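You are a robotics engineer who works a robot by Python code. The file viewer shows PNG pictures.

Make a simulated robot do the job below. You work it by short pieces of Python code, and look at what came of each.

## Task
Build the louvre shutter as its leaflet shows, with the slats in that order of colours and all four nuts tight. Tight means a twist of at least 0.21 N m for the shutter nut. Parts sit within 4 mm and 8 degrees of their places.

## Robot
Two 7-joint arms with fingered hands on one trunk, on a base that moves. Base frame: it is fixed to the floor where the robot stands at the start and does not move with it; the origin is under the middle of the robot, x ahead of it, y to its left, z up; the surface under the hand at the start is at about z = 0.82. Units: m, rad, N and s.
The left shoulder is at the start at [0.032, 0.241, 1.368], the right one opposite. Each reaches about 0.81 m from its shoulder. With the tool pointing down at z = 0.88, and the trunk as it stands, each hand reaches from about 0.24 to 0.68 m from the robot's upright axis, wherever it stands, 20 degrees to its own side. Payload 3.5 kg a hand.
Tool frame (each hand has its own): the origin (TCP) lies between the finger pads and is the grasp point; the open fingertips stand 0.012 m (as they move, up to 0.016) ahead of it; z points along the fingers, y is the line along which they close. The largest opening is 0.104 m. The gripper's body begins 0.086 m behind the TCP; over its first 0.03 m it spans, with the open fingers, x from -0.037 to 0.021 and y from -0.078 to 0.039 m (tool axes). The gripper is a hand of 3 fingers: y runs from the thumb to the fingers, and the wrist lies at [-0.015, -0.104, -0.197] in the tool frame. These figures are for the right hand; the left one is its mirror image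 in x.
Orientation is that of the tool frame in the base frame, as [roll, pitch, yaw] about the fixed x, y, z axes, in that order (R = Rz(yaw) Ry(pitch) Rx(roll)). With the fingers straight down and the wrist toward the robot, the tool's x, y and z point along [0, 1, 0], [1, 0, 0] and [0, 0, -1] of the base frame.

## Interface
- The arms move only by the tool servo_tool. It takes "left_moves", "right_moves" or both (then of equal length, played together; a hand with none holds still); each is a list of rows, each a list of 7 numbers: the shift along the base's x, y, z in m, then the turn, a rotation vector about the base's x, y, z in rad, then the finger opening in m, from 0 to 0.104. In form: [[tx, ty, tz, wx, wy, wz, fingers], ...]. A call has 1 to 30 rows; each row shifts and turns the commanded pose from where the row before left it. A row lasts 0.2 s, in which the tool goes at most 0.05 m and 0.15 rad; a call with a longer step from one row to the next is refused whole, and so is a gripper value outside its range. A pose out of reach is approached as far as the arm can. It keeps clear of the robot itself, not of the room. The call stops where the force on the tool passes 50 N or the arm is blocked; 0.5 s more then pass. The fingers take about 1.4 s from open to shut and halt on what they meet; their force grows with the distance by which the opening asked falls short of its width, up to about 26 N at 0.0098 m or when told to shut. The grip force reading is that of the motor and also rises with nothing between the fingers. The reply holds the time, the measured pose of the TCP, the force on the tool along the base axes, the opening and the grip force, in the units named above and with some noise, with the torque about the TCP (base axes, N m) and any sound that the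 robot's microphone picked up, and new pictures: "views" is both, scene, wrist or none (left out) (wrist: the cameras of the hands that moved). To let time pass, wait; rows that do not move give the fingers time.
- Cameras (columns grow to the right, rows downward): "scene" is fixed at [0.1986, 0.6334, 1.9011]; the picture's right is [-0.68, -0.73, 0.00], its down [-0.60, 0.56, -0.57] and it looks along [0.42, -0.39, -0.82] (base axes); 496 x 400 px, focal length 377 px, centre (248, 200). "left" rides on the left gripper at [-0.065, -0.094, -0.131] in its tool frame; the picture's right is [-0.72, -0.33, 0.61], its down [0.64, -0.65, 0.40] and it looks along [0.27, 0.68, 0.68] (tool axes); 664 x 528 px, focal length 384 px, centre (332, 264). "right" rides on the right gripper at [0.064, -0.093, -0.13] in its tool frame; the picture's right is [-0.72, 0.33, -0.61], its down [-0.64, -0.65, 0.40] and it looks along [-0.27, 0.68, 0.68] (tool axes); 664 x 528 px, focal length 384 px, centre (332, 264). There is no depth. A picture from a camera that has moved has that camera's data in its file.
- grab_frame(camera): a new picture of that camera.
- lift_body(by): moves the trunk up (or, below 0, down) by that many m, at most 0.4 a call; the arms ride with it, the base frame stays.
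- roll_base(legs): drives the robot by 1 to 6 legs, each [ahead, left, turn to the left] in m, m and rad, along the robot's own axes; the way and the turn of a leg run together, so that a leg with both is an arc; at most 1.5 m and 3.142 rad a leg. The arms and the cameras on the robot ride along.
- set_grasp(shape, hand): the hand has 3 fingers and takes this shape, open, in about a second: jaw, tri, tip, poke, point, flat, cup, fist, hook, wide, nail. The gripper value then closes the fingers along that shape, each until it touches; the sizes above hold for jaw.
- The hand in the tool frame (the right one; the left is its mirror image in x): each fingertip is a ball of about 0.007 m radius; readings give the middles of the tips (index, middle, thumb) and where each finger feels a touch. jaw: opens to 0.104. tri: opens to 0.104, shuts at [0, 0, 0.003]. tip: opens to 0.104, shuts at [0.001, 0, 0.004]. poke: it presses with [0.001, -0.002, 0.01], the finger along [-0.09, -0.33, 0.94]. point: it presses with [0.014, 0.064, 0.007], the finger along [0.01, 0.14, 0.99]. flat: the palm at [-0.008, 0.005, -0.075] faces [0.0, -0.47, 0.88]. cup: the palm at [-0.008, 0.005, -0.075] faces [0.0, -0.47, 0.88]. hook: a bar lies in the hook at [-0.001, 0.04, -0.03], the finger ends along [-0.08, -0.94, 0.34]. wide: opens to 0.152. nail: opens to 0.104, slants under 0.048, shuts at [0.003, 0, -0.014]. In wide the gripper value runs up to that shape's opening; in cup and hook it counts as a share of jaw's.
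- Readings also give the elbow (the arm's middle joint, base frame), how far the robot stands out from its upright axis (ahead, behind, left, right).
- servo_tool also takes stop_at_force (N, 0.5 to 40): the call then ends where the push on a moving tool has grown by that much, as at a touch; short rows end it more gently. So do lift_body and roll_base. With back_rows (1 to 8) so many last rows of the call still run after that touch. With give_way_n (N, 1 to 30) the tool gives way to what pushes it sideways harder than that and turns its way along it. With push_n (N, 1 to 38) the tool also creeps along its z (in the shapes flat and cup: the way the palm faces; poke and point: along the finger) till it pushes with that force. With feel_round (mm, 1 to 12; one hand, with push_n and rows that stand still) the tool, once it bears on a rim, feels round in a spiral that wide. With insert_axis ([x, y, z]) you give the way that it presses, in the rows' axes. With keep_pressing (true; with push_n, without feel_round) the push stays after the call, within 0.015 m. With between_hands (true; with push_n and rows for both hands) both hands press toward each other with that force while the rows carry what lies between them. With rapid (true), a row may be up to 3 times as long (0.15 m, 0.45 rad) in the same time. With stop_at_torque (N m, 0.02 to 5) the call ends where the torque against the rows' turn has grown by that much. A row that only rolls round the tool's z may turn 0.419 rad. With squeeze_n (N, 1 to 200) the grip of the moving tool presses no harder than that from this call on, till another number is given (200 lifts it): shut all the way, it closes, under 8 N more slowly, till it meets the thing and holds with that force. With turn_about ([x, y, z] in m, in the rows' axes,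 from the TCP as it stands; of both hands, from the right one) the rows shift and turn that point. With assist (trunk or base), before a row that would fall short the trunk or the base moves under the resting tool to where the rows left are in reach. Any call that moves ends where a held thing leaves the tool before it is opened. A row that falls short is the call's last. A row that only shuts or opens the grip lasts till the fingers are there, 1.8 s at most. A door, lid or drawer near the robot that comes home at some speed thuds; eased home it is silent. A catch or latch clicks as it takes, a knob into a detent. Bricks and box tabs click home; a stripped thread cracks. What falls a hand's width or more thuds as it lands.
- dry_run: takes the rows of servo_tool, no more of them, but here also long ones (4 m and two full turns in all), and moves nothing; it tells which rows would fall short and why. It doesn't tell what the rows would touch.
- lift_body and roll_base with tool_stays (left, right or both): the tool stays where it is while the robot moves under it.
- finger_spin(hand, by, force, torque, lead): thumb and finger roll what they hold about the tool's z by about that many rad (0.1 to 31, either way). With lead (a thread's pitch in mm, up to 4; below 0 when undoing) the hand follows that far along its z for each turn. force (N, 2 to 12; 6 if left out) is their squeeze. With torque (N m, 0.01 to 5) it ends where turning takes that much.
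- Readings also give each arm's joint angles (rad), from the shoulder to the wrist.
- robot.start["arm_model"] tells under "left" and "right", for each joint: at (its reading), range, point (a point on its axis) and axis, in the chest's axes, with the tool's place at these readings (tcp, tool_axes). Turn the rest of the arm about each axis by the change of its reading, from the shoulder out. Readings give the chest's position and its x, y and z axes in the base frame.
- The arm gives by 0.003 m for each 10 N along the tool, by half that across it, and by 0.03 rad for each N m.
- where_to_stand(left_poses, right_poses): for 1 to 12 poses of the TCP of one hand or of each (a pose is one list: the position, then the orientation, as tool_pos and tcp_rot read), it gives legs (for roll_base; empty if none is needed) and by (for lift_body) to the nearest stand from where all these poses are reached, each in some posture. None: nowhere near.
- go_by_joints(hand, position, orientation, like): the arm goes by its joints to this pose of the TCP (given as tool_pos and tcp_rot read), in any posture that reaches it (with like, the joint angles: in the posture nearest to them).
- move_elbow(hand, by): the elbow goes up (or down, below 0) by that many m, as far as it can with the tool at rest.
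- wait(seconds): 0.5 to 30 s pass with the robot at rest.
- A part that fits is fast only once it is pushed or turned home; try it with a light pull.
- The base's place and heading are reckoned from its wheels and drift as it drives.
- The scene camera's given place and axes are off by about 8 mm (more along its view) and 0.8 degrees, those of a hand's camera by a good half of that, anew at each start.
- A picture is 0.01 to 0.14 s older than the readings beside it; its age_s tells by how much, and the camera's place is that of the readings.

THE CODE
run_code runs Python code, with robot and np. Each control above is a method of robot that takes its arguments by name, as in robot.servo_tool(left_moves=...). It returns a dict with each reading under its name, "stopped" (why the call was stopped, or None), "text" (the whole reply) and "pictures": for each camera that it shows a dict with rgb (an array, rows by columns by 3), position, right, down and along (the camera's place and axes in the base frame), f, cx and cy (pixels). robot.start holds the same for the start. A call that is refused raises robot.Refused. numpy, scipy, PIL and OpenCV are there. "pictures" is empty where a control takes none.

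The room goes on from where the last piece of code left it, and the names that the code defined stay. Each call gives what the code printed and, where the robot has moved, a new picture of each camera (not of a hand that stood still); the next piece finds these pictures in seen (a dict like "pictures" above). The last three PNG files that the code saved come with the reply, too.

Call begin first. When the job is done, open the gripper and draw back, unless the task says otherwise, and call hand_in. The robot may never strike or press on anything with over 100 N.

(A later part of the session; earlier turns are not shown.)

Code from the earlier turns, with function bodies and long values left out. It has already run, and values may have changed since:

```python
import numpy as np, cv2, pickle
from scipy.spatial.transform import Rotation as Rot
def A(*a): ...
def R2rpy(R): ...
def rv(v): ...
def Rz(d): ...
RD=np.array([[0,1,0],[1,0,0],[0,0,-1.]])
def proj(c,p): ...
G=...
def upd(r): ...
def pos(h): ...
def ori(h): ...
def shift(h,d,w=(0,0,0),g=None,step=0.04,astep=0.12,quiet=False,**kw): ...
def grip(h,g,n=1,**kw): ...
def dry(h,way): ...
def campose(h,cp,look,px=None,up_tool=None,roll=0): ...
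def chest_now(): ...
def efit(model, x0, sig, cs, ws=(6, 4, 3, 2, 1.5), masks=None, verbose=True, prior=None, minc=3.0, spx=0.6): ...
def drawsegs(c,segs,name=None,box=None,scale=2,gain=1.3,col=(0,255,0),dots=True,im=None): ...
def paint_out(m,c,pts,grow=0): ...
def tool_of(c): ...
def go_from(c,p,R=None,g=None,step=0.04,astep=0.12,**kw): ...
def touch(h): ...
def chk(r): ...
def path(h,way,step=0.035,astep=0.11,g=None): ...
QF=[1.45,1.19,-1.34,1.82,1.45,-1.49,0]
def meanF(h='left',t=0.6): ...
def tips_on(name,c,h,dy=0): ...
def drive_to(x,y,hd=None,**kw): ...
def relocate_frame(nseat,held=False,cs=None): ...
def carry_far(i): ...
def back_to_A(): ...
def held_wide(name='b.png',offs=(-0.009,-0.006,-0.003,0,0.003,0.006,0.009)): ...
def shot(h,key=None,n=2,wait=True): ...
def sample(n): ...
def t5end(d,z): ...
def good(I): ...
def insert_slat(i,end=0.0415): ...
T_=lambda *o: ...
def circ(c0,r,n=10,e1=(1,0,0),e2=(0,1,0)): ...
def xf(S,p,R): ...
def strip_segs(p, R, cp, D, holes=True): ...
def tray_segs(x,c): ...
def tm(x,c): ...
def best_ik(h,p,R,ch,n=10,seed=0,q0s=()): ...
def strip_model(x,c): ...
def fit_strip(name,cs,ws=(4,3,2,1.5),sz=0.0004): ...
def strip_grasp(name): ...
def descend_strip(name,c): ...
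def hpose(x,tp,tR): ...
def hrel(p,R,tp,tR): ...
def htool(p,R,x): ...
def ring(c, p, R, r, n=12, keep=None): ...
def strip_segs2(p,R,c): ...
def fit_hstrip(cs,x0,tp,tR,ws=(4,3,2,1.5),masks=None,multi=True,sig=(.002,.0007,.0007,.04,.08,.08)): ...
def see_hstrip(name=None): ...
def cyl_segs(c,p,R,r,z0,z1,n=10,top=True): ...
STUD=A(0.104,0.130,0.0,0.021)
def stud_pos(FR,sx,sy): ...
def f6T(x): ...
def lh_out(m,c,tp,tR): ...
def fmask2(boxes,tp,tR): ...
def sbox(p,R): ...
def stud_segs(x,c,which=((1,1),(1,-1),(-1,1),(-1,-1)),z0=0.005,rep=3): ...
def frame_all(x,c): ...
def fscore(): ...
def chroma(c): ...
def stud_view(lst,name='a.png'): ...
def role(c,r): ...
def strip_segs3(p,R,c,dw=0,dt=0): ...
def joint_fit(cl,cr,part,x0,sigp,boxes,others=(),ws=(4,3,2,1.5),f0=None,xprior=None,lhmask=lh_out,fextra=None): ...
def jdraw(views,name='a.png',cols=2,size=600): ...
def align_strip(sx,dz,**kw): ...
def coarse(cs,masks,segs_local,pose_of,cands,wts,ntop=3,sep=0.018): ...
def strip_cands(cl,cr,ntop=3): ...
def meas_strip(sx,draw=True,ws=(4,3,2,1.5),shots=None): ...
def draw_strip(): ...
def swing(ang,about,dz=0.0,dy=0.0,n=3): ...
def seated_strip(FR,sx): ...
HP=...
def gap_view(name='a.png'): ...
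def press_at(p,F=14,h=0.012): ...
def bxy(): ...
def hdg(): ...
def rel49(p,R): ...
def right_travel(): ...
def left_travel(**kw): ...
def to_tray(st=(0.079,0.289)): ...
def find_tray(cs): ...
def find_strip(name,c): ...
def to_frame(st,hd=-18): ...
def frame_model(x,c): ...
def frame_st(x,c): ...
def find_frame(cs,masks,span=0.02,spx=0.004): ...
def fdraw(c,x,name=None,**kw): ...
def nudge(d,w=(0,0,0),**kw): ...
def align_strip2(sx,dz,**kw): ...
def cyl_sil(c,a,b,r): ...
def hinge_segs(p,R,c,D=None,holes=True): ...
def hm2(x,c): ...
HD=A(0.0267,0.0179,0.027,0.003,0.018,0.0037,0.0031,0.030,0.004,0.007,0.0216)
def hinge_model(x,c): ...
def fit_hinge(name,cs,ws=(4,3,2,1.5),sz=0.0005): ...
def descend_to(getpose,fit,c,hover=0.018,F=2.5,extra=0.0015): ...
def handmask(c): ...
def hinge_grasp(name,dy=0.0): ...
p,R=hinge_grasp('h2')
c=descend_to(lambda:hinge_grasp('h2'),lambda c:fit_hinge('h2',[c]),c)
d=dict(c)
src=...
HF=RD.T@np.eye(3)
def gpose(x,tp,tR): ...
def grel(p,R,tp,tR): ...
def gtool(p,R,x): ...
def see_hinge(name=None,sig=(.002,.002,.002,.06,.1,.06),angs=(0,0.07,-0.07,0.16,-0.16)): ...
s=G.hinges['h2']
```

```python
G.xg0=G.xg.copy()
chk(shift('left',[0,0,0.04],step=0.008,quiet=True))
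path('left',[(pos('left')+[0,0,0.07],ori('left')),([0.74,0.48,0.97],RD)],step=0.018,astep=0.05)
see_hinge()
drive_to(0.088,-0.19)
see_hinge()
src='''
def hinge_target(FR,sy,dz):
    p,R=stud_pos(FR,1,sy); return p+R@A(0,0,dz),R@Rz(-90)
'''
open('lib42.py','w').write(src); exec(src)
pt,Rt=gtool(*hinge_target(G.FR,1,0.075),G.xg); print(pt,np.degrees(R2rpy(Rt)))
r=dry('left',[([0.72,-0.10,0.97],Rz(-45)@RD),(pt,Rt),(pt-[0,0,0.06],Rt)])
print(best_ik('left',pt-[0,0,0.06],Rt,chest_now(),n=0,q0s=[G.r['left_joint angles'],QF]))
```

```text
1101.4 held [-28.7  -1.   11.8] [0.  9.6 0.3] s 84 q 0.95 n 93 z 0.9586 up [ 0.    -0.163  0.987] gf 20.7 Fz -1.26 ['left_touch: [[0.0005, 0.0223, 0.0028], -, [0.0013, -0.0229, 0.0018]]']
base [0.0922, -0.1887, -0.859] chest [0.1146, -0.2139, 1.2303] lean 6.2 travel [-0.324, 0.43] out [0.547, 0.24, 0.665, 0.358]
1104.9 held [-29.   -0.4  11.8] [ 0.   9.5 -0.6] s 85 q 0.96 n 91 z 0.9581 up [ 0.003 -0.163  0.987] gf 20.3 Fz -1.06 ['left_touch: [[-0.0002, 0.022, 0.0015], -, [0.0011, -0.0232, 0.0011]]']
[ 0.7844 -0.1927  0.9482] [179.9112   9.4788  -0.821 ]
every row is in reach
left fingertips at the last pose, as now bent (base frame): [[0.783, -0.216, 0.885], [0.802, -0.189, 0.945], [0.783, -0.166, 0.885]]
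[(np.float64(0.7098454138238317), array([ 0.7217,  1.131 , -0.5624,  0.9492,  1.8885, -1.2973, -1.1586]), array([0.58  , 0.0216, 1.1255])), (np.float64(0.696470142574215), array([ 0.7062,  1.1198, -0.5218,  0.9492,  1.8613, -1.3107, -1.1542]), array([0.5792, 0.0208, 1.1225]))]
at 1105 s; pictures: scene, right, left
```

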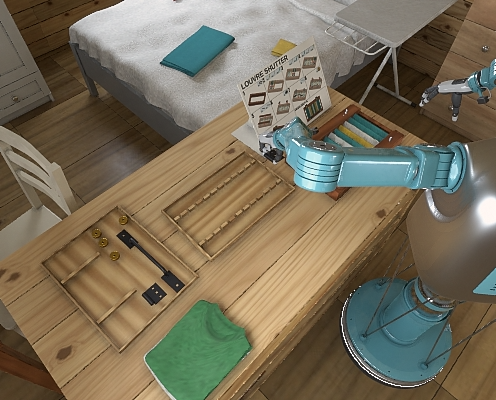

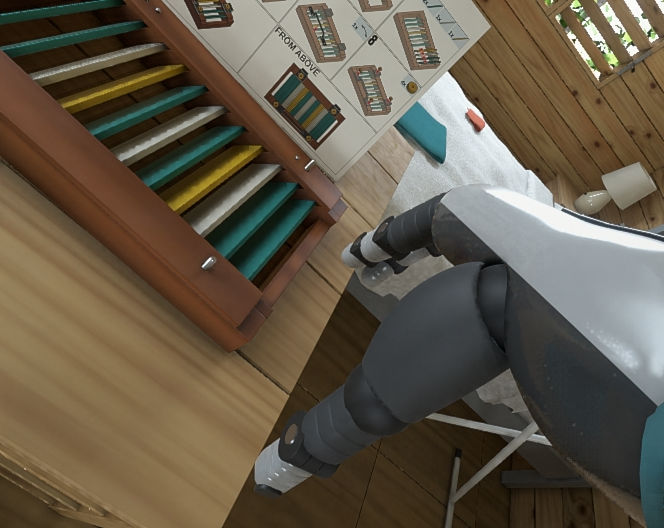

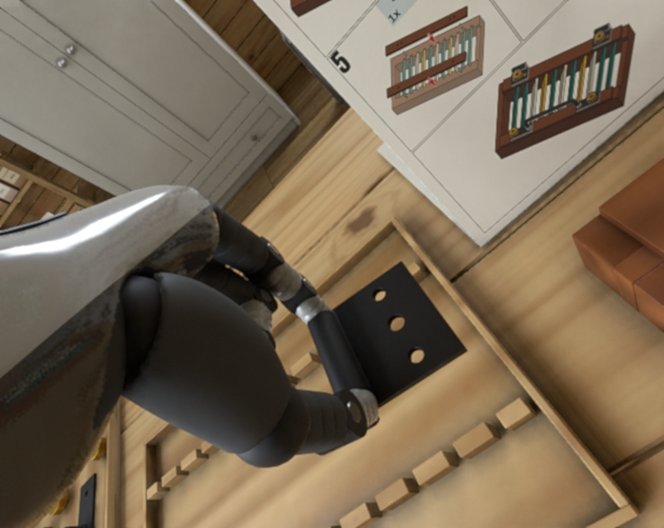

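```python
path('left',[([0.72,-0.10,0.97],Rz(-45)@RD),(pt,Rt)],step=0.018,astep=0.06)
print(G.r['left_joint angles'],G.r['left_elbow']); see_hinge()
for cp in ([0.46,-0.42,1.02],[0.42,-0.40,1.03],[0.38,-0.40,1.04]):
    pr,Rr=campose('right',cp,[0.752,-0.191,0.885],px=(250,150)); o=best_ik('right',pr,Rr,chest_now(),n=0,q0s=[G.r['right_joint angles']]); print(cp,pr,(HP@Rr.T+pr)[:,2].min(),o[:1])
    if o and o[0][0]>0.15: break
path('right',[(pr+[0,0,0.02],Rr),(pr,Rr)],step=0.03)
cl=shot('left'); cr=shot('right'); tp,tR=tool_of(cl)
src='''
def gbox(p,R): return [p+R@A(a,b,z) for a in (-0.028,0.028) for b,z in ((-0.019,0),(-0.019,-0.003),(0.038,-0.003),(0.038,0.011),(0.022,0.011))]
def lh_tip(m,c,tp,tR):
    if c['hand']=='right':
        for pts in ([(0,-0.029,0.003),(0,-0.042,-0.015),(0,-0.045,-0.05),(0,-0.04,-0.09)],[(0,0.029,0.003),(0,0.04,-0.012),(0,0.045,-0.04),(0,0.03,-0.08)],[(0.012,0,-0.045),(0.012,0.015,-0.03),(0.012,0.03,-0.06)]):
            for a,b in zip(pts[:-1],pts[1:]):
                wa,wb=tp+tR@A(a),tp+tR@A(b); cv2.line(m,tuple(np.int32(proj(c,wa))),tuple(np.int32(proj(c,wb))),0,int(2*384*0.0105/((wa-c['position'])@c['along'])))
        paint_out(m,c,[tp+tR@A(a,b,z) for a in(-.03,.04) for b,z in ((-.06,-.05),(.05,-.05),(.04,-.12),(-.1,-.2))])
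    return m
def fmask3(boxes,tp,tR,lh=lh_tip):
    def f(x,c):
        m=handmask(c)
        for b in boxes: paint_out(m,c,b,3)
        return lh(m,c,tp,tR)
    return f
'''
open('lib43.py','w').write(src); exec(src)
fr=find_frame([cl,cr],fmask3([gbox(*gpose(G.xg,tp,tR))],tp,tR),span=0.015); G.FR=np.r_[fr[:3],0.8663]
fdraw(cl,fr,'a.png',scale=1.5); fdraw(cr,fr,'b.png',box=(0,0,460,420),scale=2.5)
```

```text
[1.061, 1.307, -1.042, 1.072, 2.128, -1.239, -1.091] [0.5858, 0.0415, 1.1818]
1111.5 held [-28.4   0.5  13.1] [-0.4  9.9 -0.8] s 87 q 1.00 n 91 z 0.9384 up [-0.005  0.006  1.   ] gf 19.9 Fz -0.99 ['left_touch: [[0.0005, 0.0226, 0.0025], -, [0.0003, -0.022, 0.0009]]']
[0.46, -0.42, 1.02] [ 0.6055 -0.3985  0.9288] 0.892271468477473 [(np.float64(0.10655667503788852), array([ 1.2125, -0.2949, -1.2415,  0.7133,  1.6229, -0.7014, -0.8163]), array([ 0.1991, -0.5075,  1.1096]))]
[0.42, -0.4, 1.03] [ 0.5666 -0.3938  0.9381] 0.9019451807763263 [(np.float64(0.33200517703588206), array([ 1.1924, -0.0694, -1.3614,  1.2005,  1.2436, -0.6229, -0.2156]), array([ 0.1579, -0.5589,  1.093 ]))]
 frame [ 0.6456 -0.3226 -0.0083  0.8662] score 698 q 0.71 n 1007 shift [-3.7 -1.2 -4.3 -0.1]
at 1114 s; pictures: scene, right, left, a.png, b.png
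```

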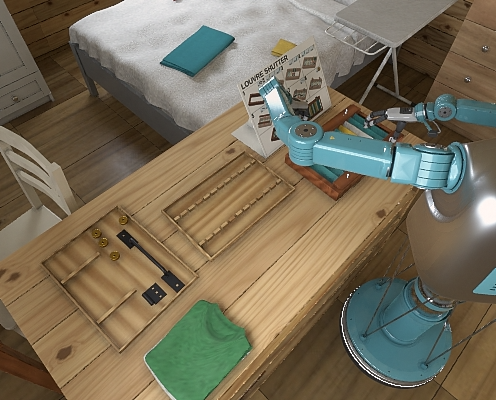

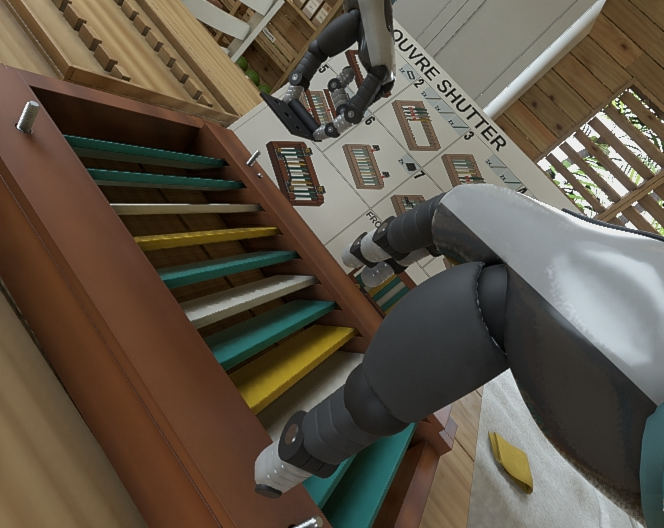

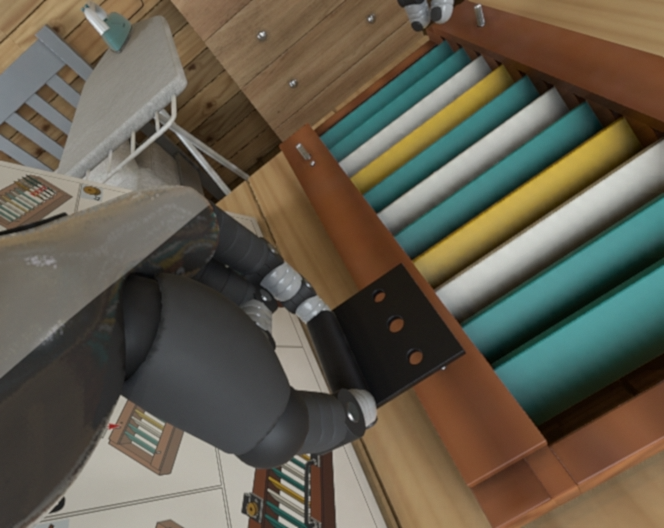

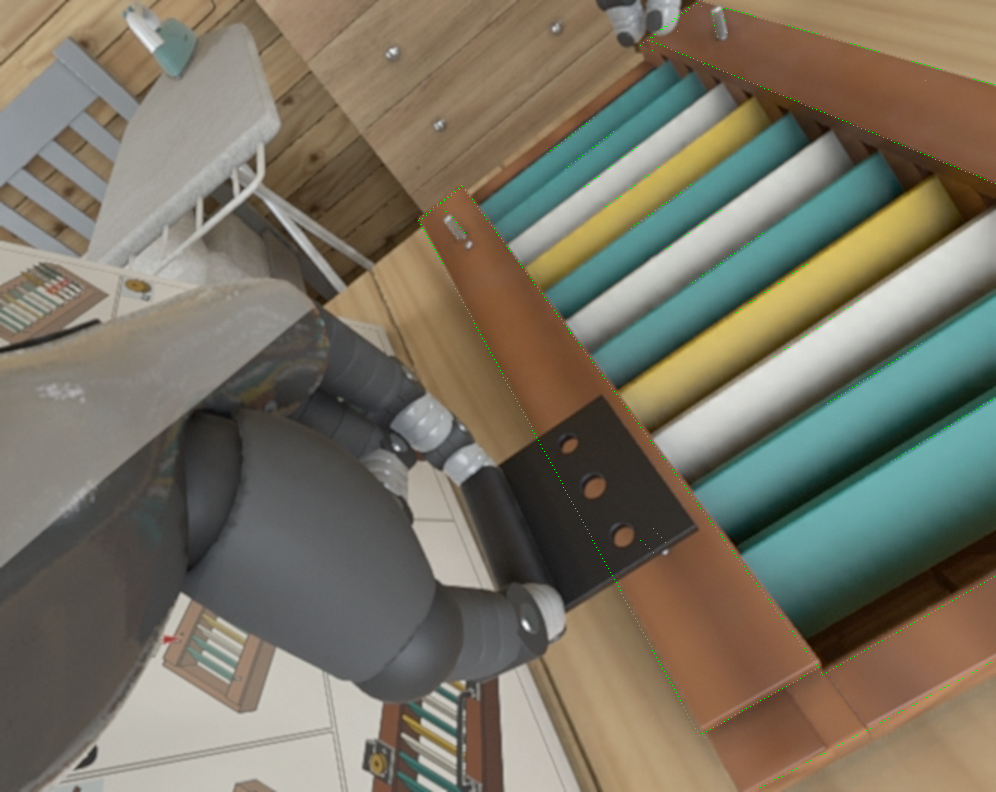

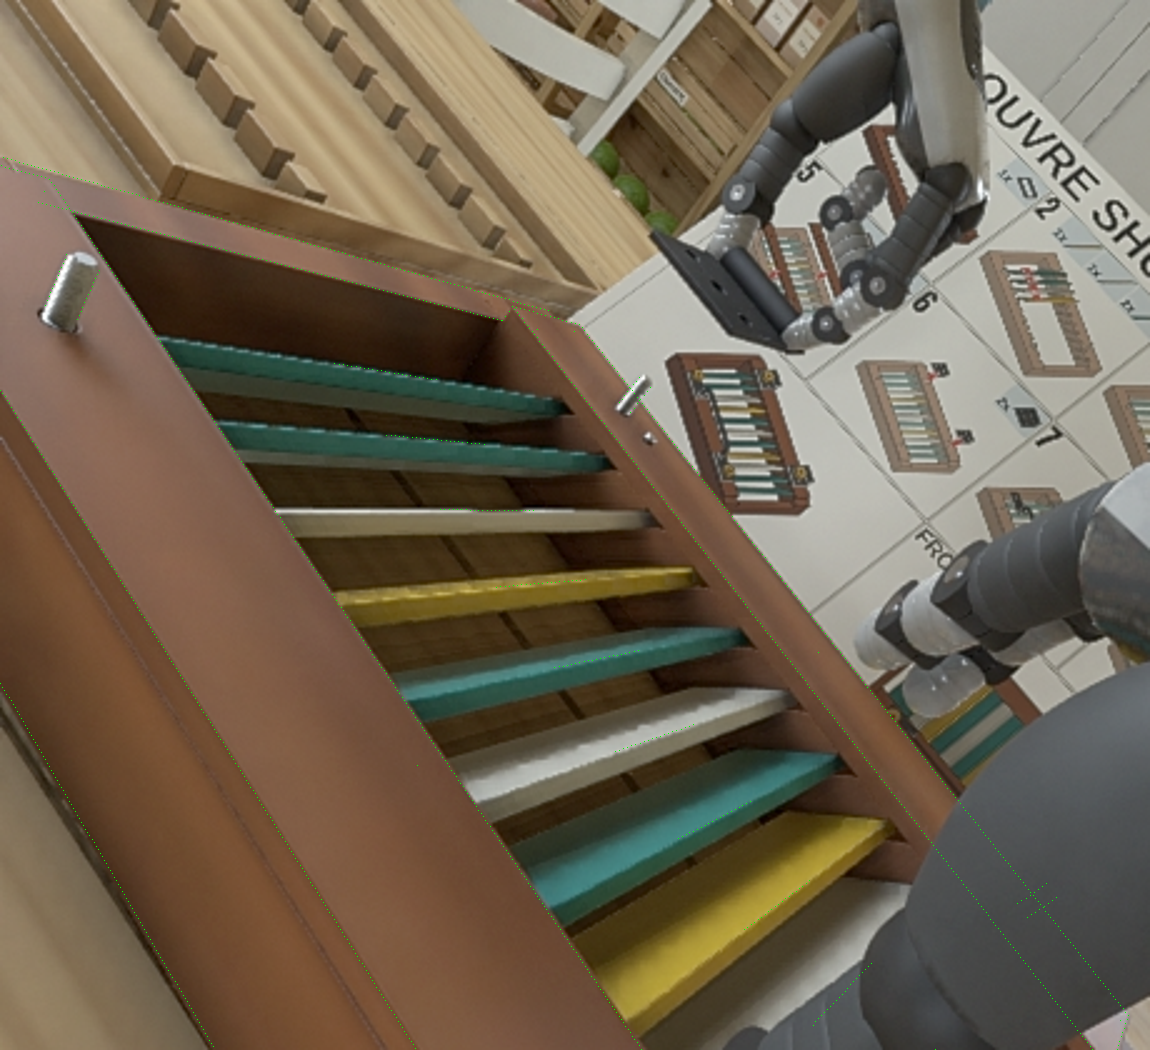

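```python
src='''
def meas_hinge(sy,draw=True,ws=(4,3,2,1.5)):
    cl,cr=shot('left'),shot('right'); G.cl,G.cr=cl,cr; tp,tR=tool_of(cl); best=None
    part=lambda xp,tp,tR,c: hinge_segs(*gpose(xp,tp,tR),c,holes=c['hand']=='left')*(2 if c['hand']=='left' else 3); boxes=lambda xp,tp,tR:[gbox(*gpose(xp,tp,tR))]+G.covers()
    p0,R0=gpose(G.xg,tp,tR); B=p0+R0@A(0,HD[7],HD[8])
    for a in (0,0.06,-0.06,-0.14):
        Q=rv(R0[:,0]*a); x0=grel(B+Q@(p0-B),Q@R0,tp,tR)
        joint_fit(cl,cr,part,x0,[.002,.002,.002,.04,.08,.04],boxes,ws=ws,lhmask=lh_tip)
        if best is None or G.J['score']>best['score']+3: best=G.J
        if float(best['qs'][2].split('/')[1])>0.85 and float(best['qs'][5].split('/')[1])>0.75: break
    G.J=J=best; X=J['X']; G.xg=X[12:18]; p,R=gpose(G.xg,tp,tR); ps,Rf=stud_pos(X[:6],1,sy)
    J['d']=Rf.T@(p-R[:,2]*HD[3]-ps)-[0,0,STUD[3]]; J['e']=Rot.from_matrix(Rf.T@R@Rz(90)).as_rotvec(); J['p'],J['Rp']=p,R
    print(' hole-stud',np.round(J['d']*1000,1),'rot',np.round(np.degrees(J['e']),1),'| held',np.round(G.xg[:3]*1000,1),np.round(np.degrees(G.xg[3:]),1),' '.join(J['qs']),'fr',X[:4],'cam',np.round(X[6:9]*1000,1),'F',G.r['left_mean force'],G.r['left_finger_force'])
    if draw: draw_hinge()
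    return J
def draw_hinge(): jdraw([('left',G.J['p'],85),('right',G.J['p'],45)])
def align_hinge(sy,dz,**kw):
    J=G.J; tp,tR=gtool(*hinge_target(J['X'][:6],sy,STUD[3]+HD[3]+dz),G.xg)
    return nudge(tp-J['tp'],Rot.from_matrix(tR@J['tR'].T).as_rotvec(),**kw)
def line_hinge(sy):
    J=meas_hinge(sy,draw=False); chk(align_hinge(sy,0.012)); J=meas_hinge(sy,draw=False)
    for k in range(5):
        chk(align_hinge(sy,0.003)); J=meas_hinge(sy,draw=False)
        if np.abs(J['d'][:2]).max()<0.0005 and np.abs(J['e']).max()<0.02: break
    draw_hinge()
'''
open('lib44.py','w').write(src); exec(src)
G.xg=G.xg0.copy()
line_hinge(1)
```

```text
hole-stud [ 3.3  1.1 44.4] rot [-0.4 -0.8  0. ] | held [-28.    0.2  13.4] [-0.5 10.4 -0.1] 471/0.84 24/0.83 182/1.00 503/0.82 40/1.00 63/0.90 fr [ 0.6448 -0.323  -0.0062  0.8653] cam [ 0.5 -0.5  1.3] F [0.5, 0.34, -0.63] 19.9
 hole-stud [ 1.9  1.7 12.9] rot [ 0.2 -0.4 -0.4] | held [-28.   -0.2  12.8] [-0.2 10.7 -0.1] 446/0.78 16/1.00 182/0.96 505/0.82 40/1.00 63/0.86 fr [ 0.645  -0.3228 -0.0048  0.866 ] cam [ 0.4 -0.8  0.4] F [-0.08, -0.01, -1.08] 20.0
 hole-stud [ 0.2 -0.7  3.2] rot [-0.2  0.   0. ] | held [-28.   -0.2  12.8] [-0.2 10.5  0. ] 384/0.85 16/1.00 180/0.92 497/0.82 36/1.00 63/0.86 fr [ 0.6451 -0.3235 -0.0054  0.8663] cam [ 0.2 -0.1  0.1] F [-0.33, -0.23, -0.94] 20.3
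 hole-stud [0.3 0.8 3.9] rot [-0.2  0.   0. ] | held [-28.   -0.2  12.8] [-0.2 10.5  0. ] 388/0.85 16/1.00 182/0.92 504/0.82 40/1.00 63/0.81 fr [ 0.6451 -0.3234 -0.006   0.8669] cam [ 0.1 -0.1 -0.4] F [0.13, -0.02, -1.12] 20.4
 hole-stud [-0.3  0.3  2.5] rot [ 0.4 -0.1  0. ] | held [-28.   -0.1  12.9] [-0.3 10.6 -0. ] 402/0.80 16/1.00 182/0.91 495/0.83 32/1.00 63/0.86 fr [ 0.6448 -0.3229 -0.0054  0.8663] cam [ 0.4 -0.7  0.1] F [0.44, -0.1, -1.2] 20.0
at 1121 s; pictures: scene, left, a.png
```

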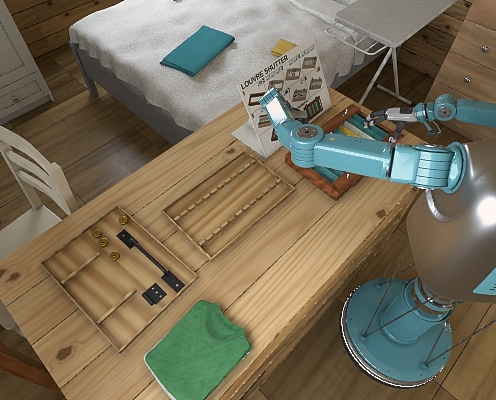

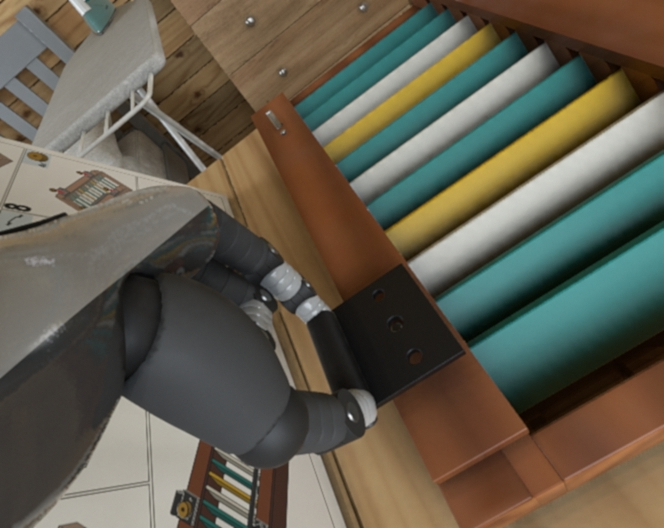

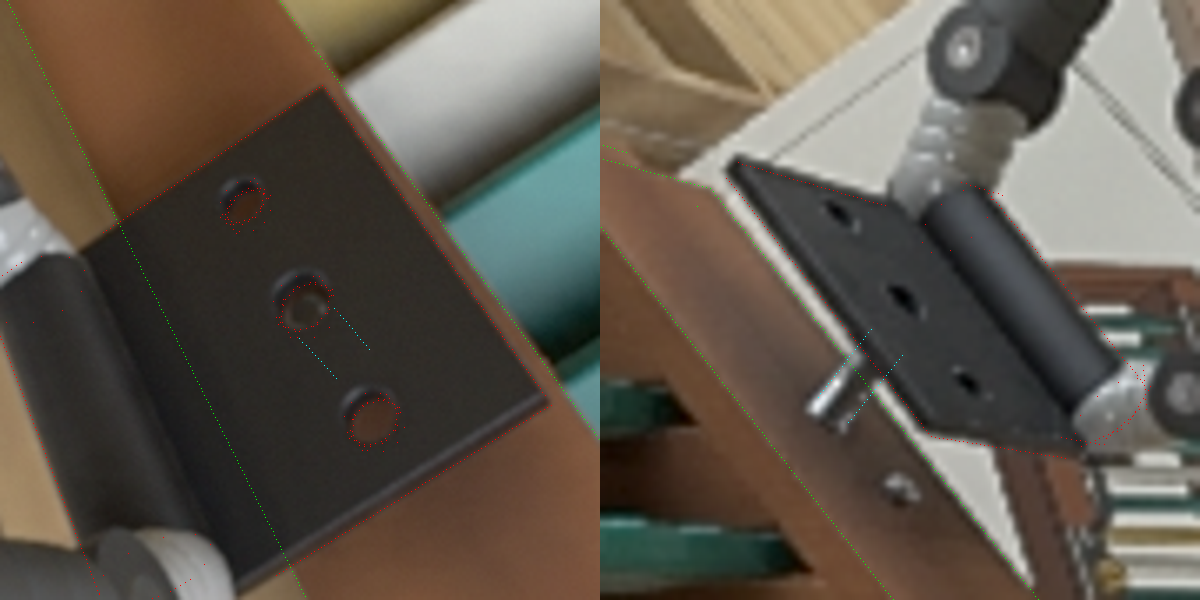

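```python
r=shift('left',[0,0,-0.010],step=0.0015,stop_at_force=2.5,quiet=True); J=meas_hinge(1)
```

```text
hole-stud [-0.1 -0.1 -7.1] rot [ 0.3  0.1 -0.4] | held [-27.8  -0.4  12.7] [-0.4 10.4  0.4] 375/0.86 16/1.00 176/0.89 491/0.80 32/1.00 60/0.70 fr [ 0.6446 -0.323  -0.0047  0.8658] cam [ 0.7 -0.7  0.8] F [-0.01, -0.03, -0.83] 20.0
at 1124 s; pictures: scene, left, a.png
```

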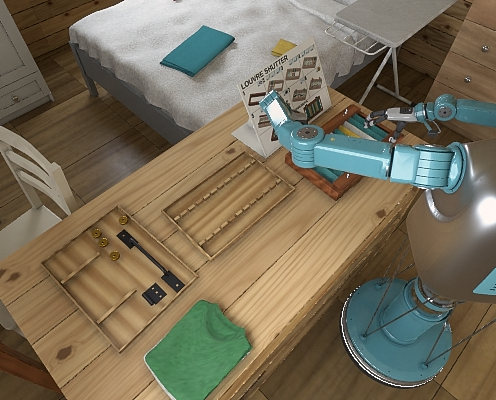

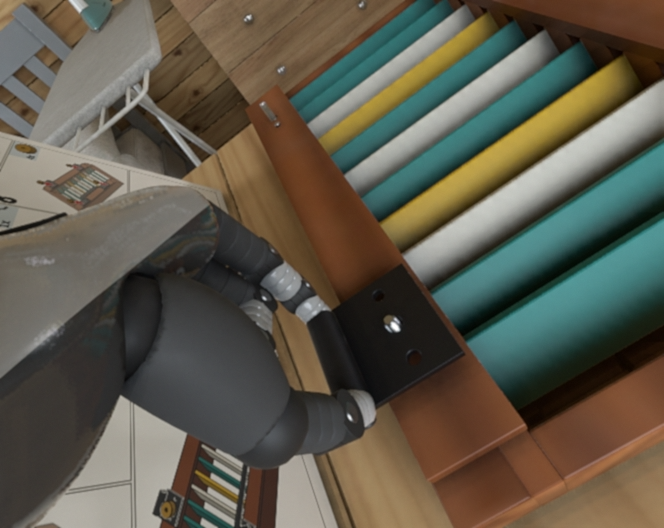

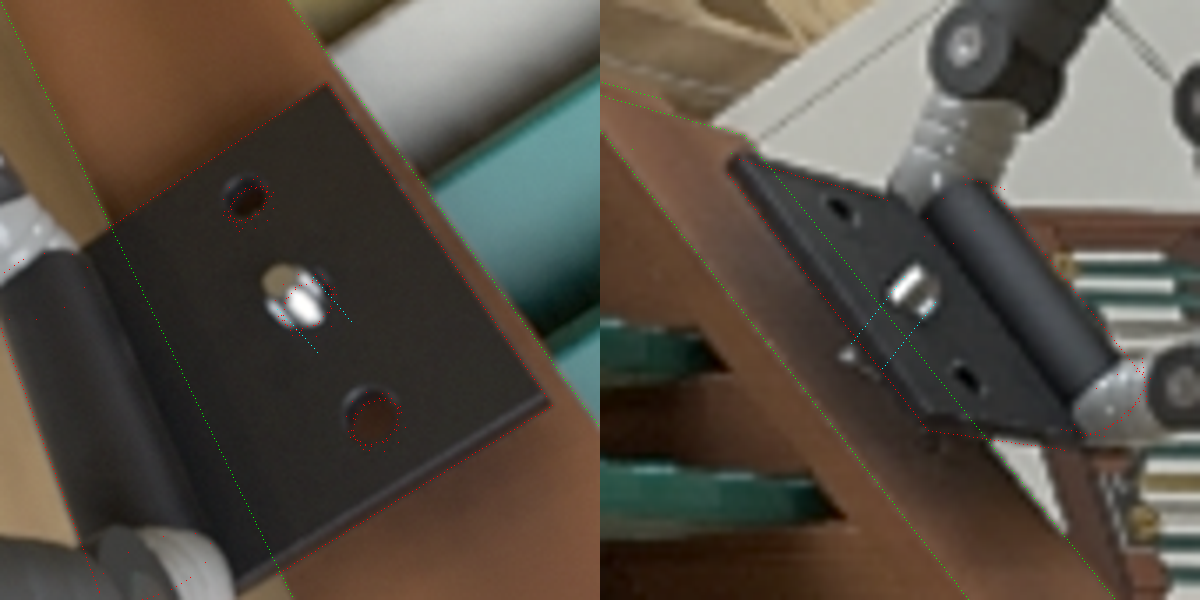

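```python
r=shift('left',[0,0,-0.005],step=0.0015,stop_at_force=2.5,quiet=True); J=meas_hinge(1,draw=False)
if not r['stopped'] and abs(J['e'][1])<0.05:
    r=shift('left',[0,0,-0.0178-J['d'][2]],step=0.0015,stop_at_force=2.5,quiet=True); J=meas_hinge(1,draw=False)
draw_hinge()
```

```text
L t 1125.1 p [0.7793, -0.193, 0.8918] rpy [-179.3   10.7   -0.1] F [2.4, -1.6, -2.0] M [-0.06, -0.05, 0.04] w 0.0353 gf 20.3 STOP:stopped in row 4 (left hand): the force on the tool changed by as much as was asked; the commanded pose now lies on the row's line, as far along as the tool got
   | left_touch: [[0.001, 0.0232, 0.0027], -, [0.0013, -0.0215, 0.001]]
   | left joints allow a turn about the tool's z of: [0.349, -3.316]
   | stopped in row 4 (left hand): the force on the tool changed by as much as was asked; the commanded pose now lies on the row's line, as far along as the tool got
 hole-stud [-0.1  1.6 -9.1] rot [ 0.2  1.6 -0.5] | held [-27.7  -0.3  12.2] [-0.3  8.7  0.6] 399/0.82 16/1.00 166/0.87 489/0.79 32/1.00 60/0.55 fr [ 0.6454 -0.3234 -0.0051  0.8651] cam [-0.2 -0.2  1.3] F [1.92, -1.45, -1.2] 19.5
at 1126 s; pictures: scene, a.png
```

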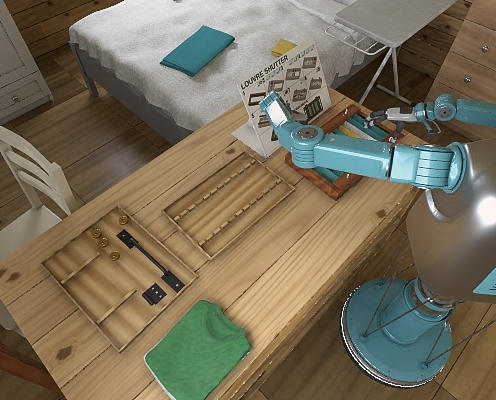

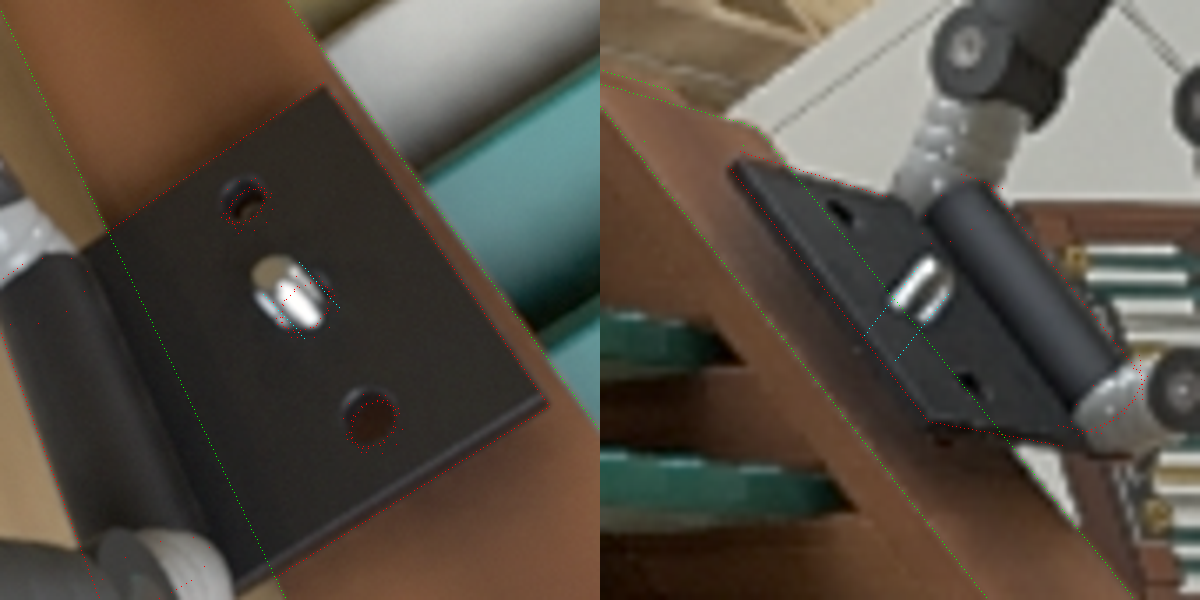

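```python
r=shift('left',[0.0005,-0.0004,-0.004],step=0.001,stop_at_force=8); J=meas_hinge(1)
```

```text
L t 1127.0 p [0.7799, -0.1938, 0.8884] rpy [-179.3   10.7   -0.1] F [2.2, -0.9, -0.3] M [-0.01, -0.03, 0.0] w 0.0365 gf 19.6 
   | left_touch: [[0.0002, 0.0222, 0.0028], -, [0.0013, -0.022, 0.001]]
   | left joints allow a turn about the tool's z of: [0.349, -3.316]
 hole-stud [ -0.1   1.1 -11.6] rot [ 1.   5.2 -2.1] | held [-28.6  -0.9  10.5] [0.6 5.2 2.2] 360/0.81 16/1.00 170/0.75 488/0.80 32/1.00 60/0.90 fr [ 0.645  -0.3231 -0.006   0.8652] cam [ 0.2 -0.5  1.3] F [2.32, -1.15, 0.06] 20.1
at 1128 s; pictures: scene, left, a.png
```

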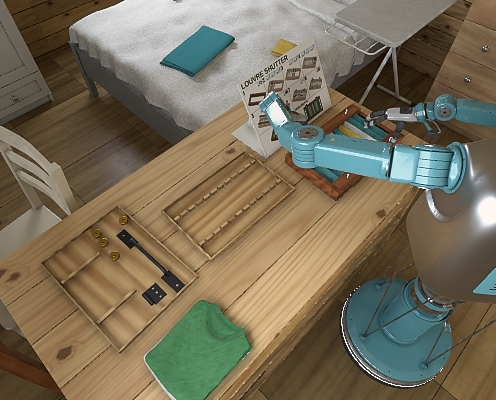

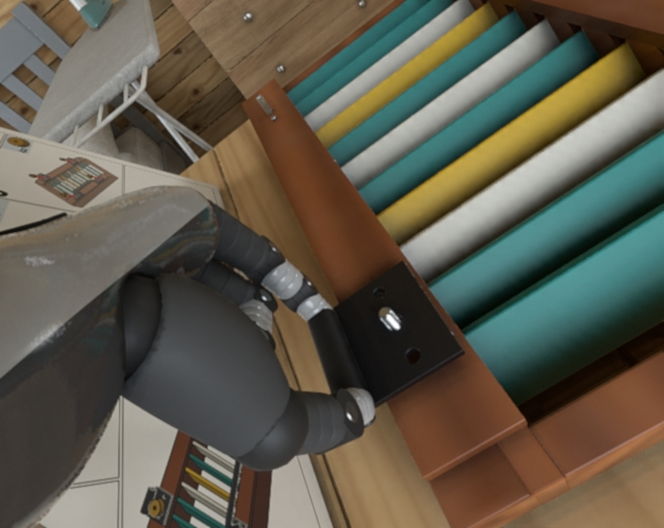

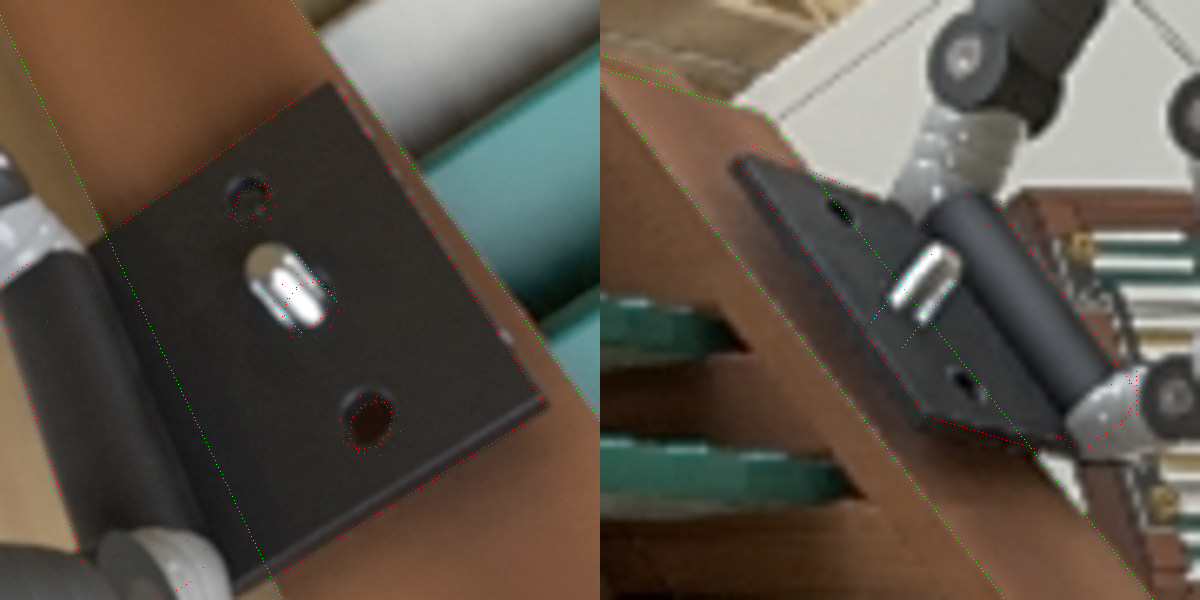

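```python
for k in range(3):
    F=meanF(t=0.8); print(F)
    if np.linalg.norm(F[:2])<0.6: break
    shift('left',np.r_[np.clip(F[:2]*0.00035,-0.001,0.001),0],quiet=True)
J=meas_hinge(1)
```

```text
[ 2.34 -0.64 -0.59]
[ 1.77 -0.32 -0.28]
[ 1.4  -0.06 -0.48]
 hole-stud [ -0.1   1.6 -11.5] rot [1.3 6.  0.6] | held [-29.8  -0.1  10.3] [ 0.8  4.4 -0.6] 409/0.84 16/0.75 176/0.76 490/0.79 32/1.00 60/0.90 fr [ 0.6452 -0.3229 -0.0051  0.8661] cam [ 0.1 -0.7  0.2] F [-0.14, -0.13, -0.7] 19.6
at 1131 s; pictures: scene, a.png
```

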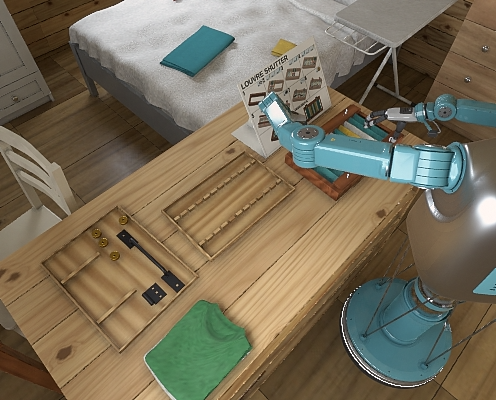

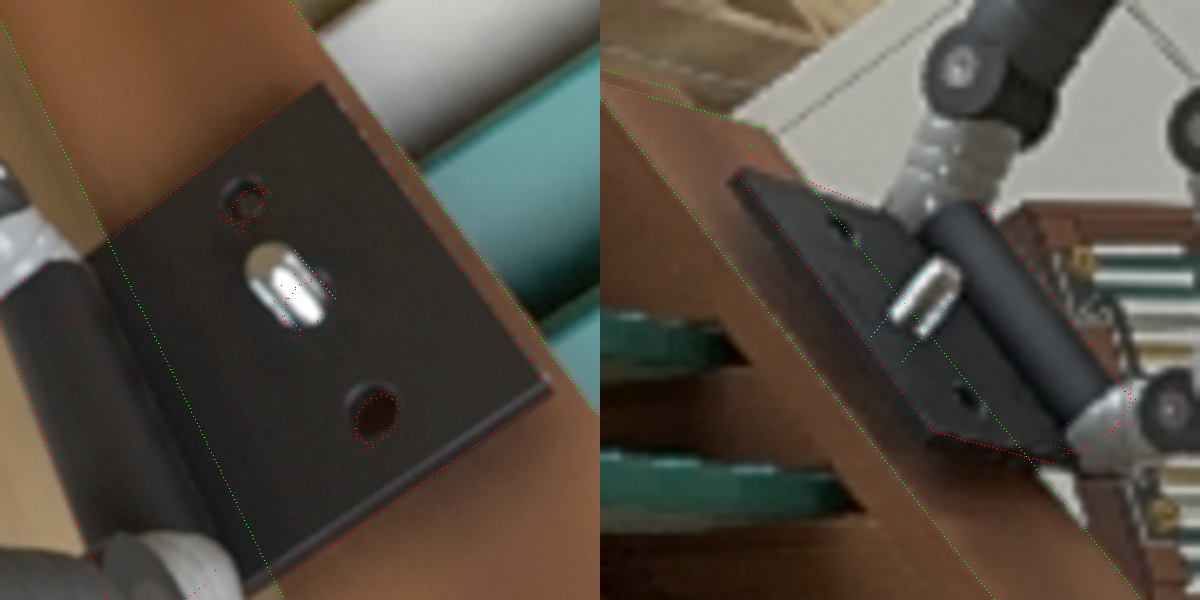

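```python
r=shift('left',[0,0,0],[-0.012,-0.095,0],astep=0.015,stop_at_force=4); J=meas_hinge(1,draw=False)
r=shift('left',[0,0,-0.0178-J['d'][2]-0.0005],step=0.001,stop_at_force=4); J=meas_hinge(1)
```

```text
L t 1134.0 p [0.7818, -0.1945, 0.8876] rpy [179.9   5.3  -0.3] F [0.3, -0.5, -0.5] M [-0.01, 0.0, 0.01] w 0.0365 gf 20.3 
   | left_touch: [[-0.0005, 0.0216, 0.0036], -, [-0.0002, -0.022, 0.0005]]
   | left joints allow a turn about the tool's z of: [0.524, -0.524]
 hole-stud [  0.6  -0.5 -15.8] rot [ 0.3 -1.9  1. ] | held [-30.    0.4  10.9] [ 0.5  7.2 -0.8] 419/0.79 16/0.75 172/0.88 474/0.82 32/1.00 63/0.81 fr [ 0.6457 -0.3234 -0.0087  0.8656] cam [-0.8  0.2  0.6] F [0.29, -0.22, -0.48] 20.0
L t 1135.3 p [0.7832, -0.194, 0.8851] rpy [179.9   5.3  -0.2] F [0.1, 0.9, 0.4] M [-0.04, 0.02, -0.03] w 0.0365 gf 19.9 
   | left_touch: [[-0.0008, 0.022, 0.0031], -, [-0.0005, -0.0216, 0.0007]]
   | left joints allow a turn about the tool's z of: [0.524, -0.524]
 hole-stud [  0.8  -0.5 -16.7] rot [-0.1 -0.   0.9] | held [-29.9   0.4  10.1] [ 0.1  5.4 -0.6] 419/0.79 16/1.00 172/0.88 478/0.81 32/1.00 60/0.80 fr [ 0.6453 -0.323  -0.0099  0.8653] cam [-0.5 -0.1  1. ] F [0.16, -0.15, 1.14] 20.2
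at 1136 s; pictures: scene, left, a.png
```

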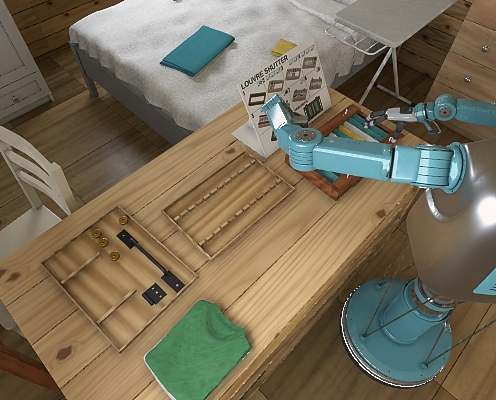

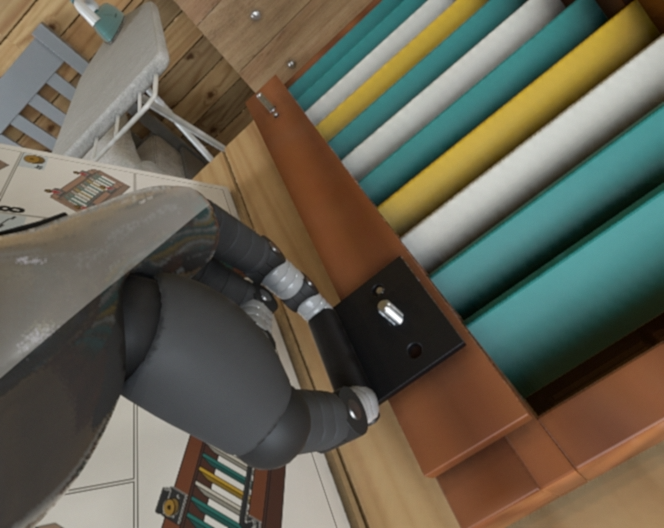

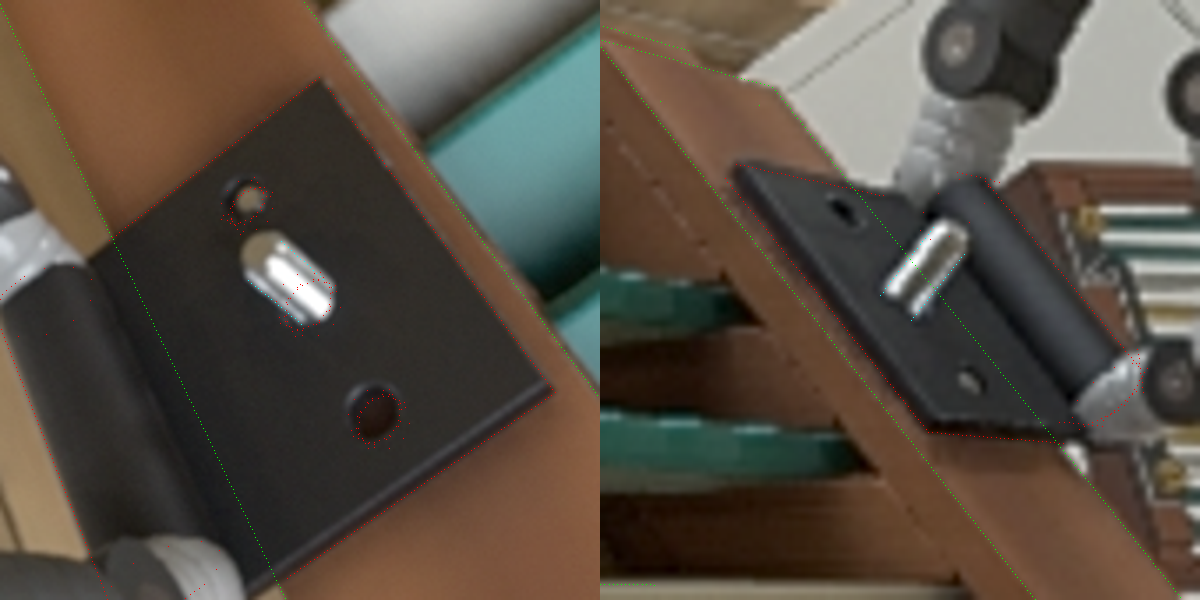

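```python
grip('left',0.052,1,quiet=True); chk(shift('left',[0,0,0.045],step=0.01,stop_at_force=4,quiet=True))
def seat_hinge(sy,name='a.png'):
    cl,cr=shot('left'),shot('right'); p0,R0=hinge_target(np.r_[G.FR,0,0],sy,0.011); tp,tR=tool_of(cl)
    part=lambda xp,tp,tR,c: hinge_segs(xp[:3],rv(xp[3:6])@R0,c,holes=False)*3; boxes=lambda xp,tp,tR:[gbox(xp[:3],R0)]+G.covers()
    X=joint_fit(cl,cr,part,np.r_[p0,0,0,0],[.002,.002,.002,.05,.05,.05],boxes,lhmask=lh_tip); ps,Rf=stud_pos(X[:6],1,sy)
    print(' seated hinge',np.round(Rf.T@(X[12:15]-ps)*1000,1),np.round(np.degrees(X[15:18]),1),G.J['qs']); jdraw([('left',X[12:15],70),('right',X[12:15],45)],name)
seat_hinge(1)
def press_at(p,F=14,h=0.012,R=RD):
    TIP=A(G.r['left_fingertips'][0]); c=shot('left'); t=A(p)+[0,0,0.008+h]-R@TIP
    chk(go_from(c,t+[0,0,0.015],R,step=0.025,quiet=True)); c=shot('left'); TIP=A(G.r['left_fingertips'][0]); t=A(p)+[0,0,0.008+h]-R@TIP
    chk(go_from(c,t,R,step=0.005,quiet=True,stop_at_force=3))
    r=shift('left',[0,0,-h-0.010],step=0.002,stop_at_force=F,quiet=True); z=pos('left')[2]
    chk(shift('left',[0,0,0.035],step=0.009,quiet=True)); return z
r=upd(robot.set_grasp(shape='poke',hand='left')); G.grip['left']=0.0
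ps,Rf=stud_pos(G.FR,1,1)
print(press_at(ps+[-0.009,0.0135,0.011],F=12,R=Rz(-90)@RD))
shift('left',[0.035,-0.01,0.01],quiet=True); seat_hinge(1,'b.png')
```

```text
seated hinge [ 0.3 -1.2 11.6] [-1.8  0.2 -0. ] ['390/0.84', '8/1.00', '183/0.98', '474/0.82', '32/1.00', '75/0.92']
L t 1146.9 p [0.745, -0.1809, 0.89] rpy [179.6  -0.2   0.3] F [0.4, 0.9, 5.1] M [0.0, 0.02, -0.01] w 0.0001 gf 0.0 STOP:stopped in row 9 (left hand): the force on the tool changed by as much as was asked; the commanded pose now lies on the row's line, as far along as the tool got
   | left_touch: [[-0.0052, 0.0034, 0.0114], -, -]
   | left joints allow a turn about the tool's z of: [2.094, -0.349]
   | stopped in row 9 (left hand): the force on the tool changed by as much as was asked; the commanded pose now lies on the row's line, as far along as the tool got
0.89
 seated hinge [-0.1 -0.2 11.6] [-1.4 -0.1  0.1] ['387/0.71', '8/0.00', '156/1.00', '476/0.83', '32/1.00', '78/0.69']
at 1149 s; pictures: scene, left, a.png, b.png
```

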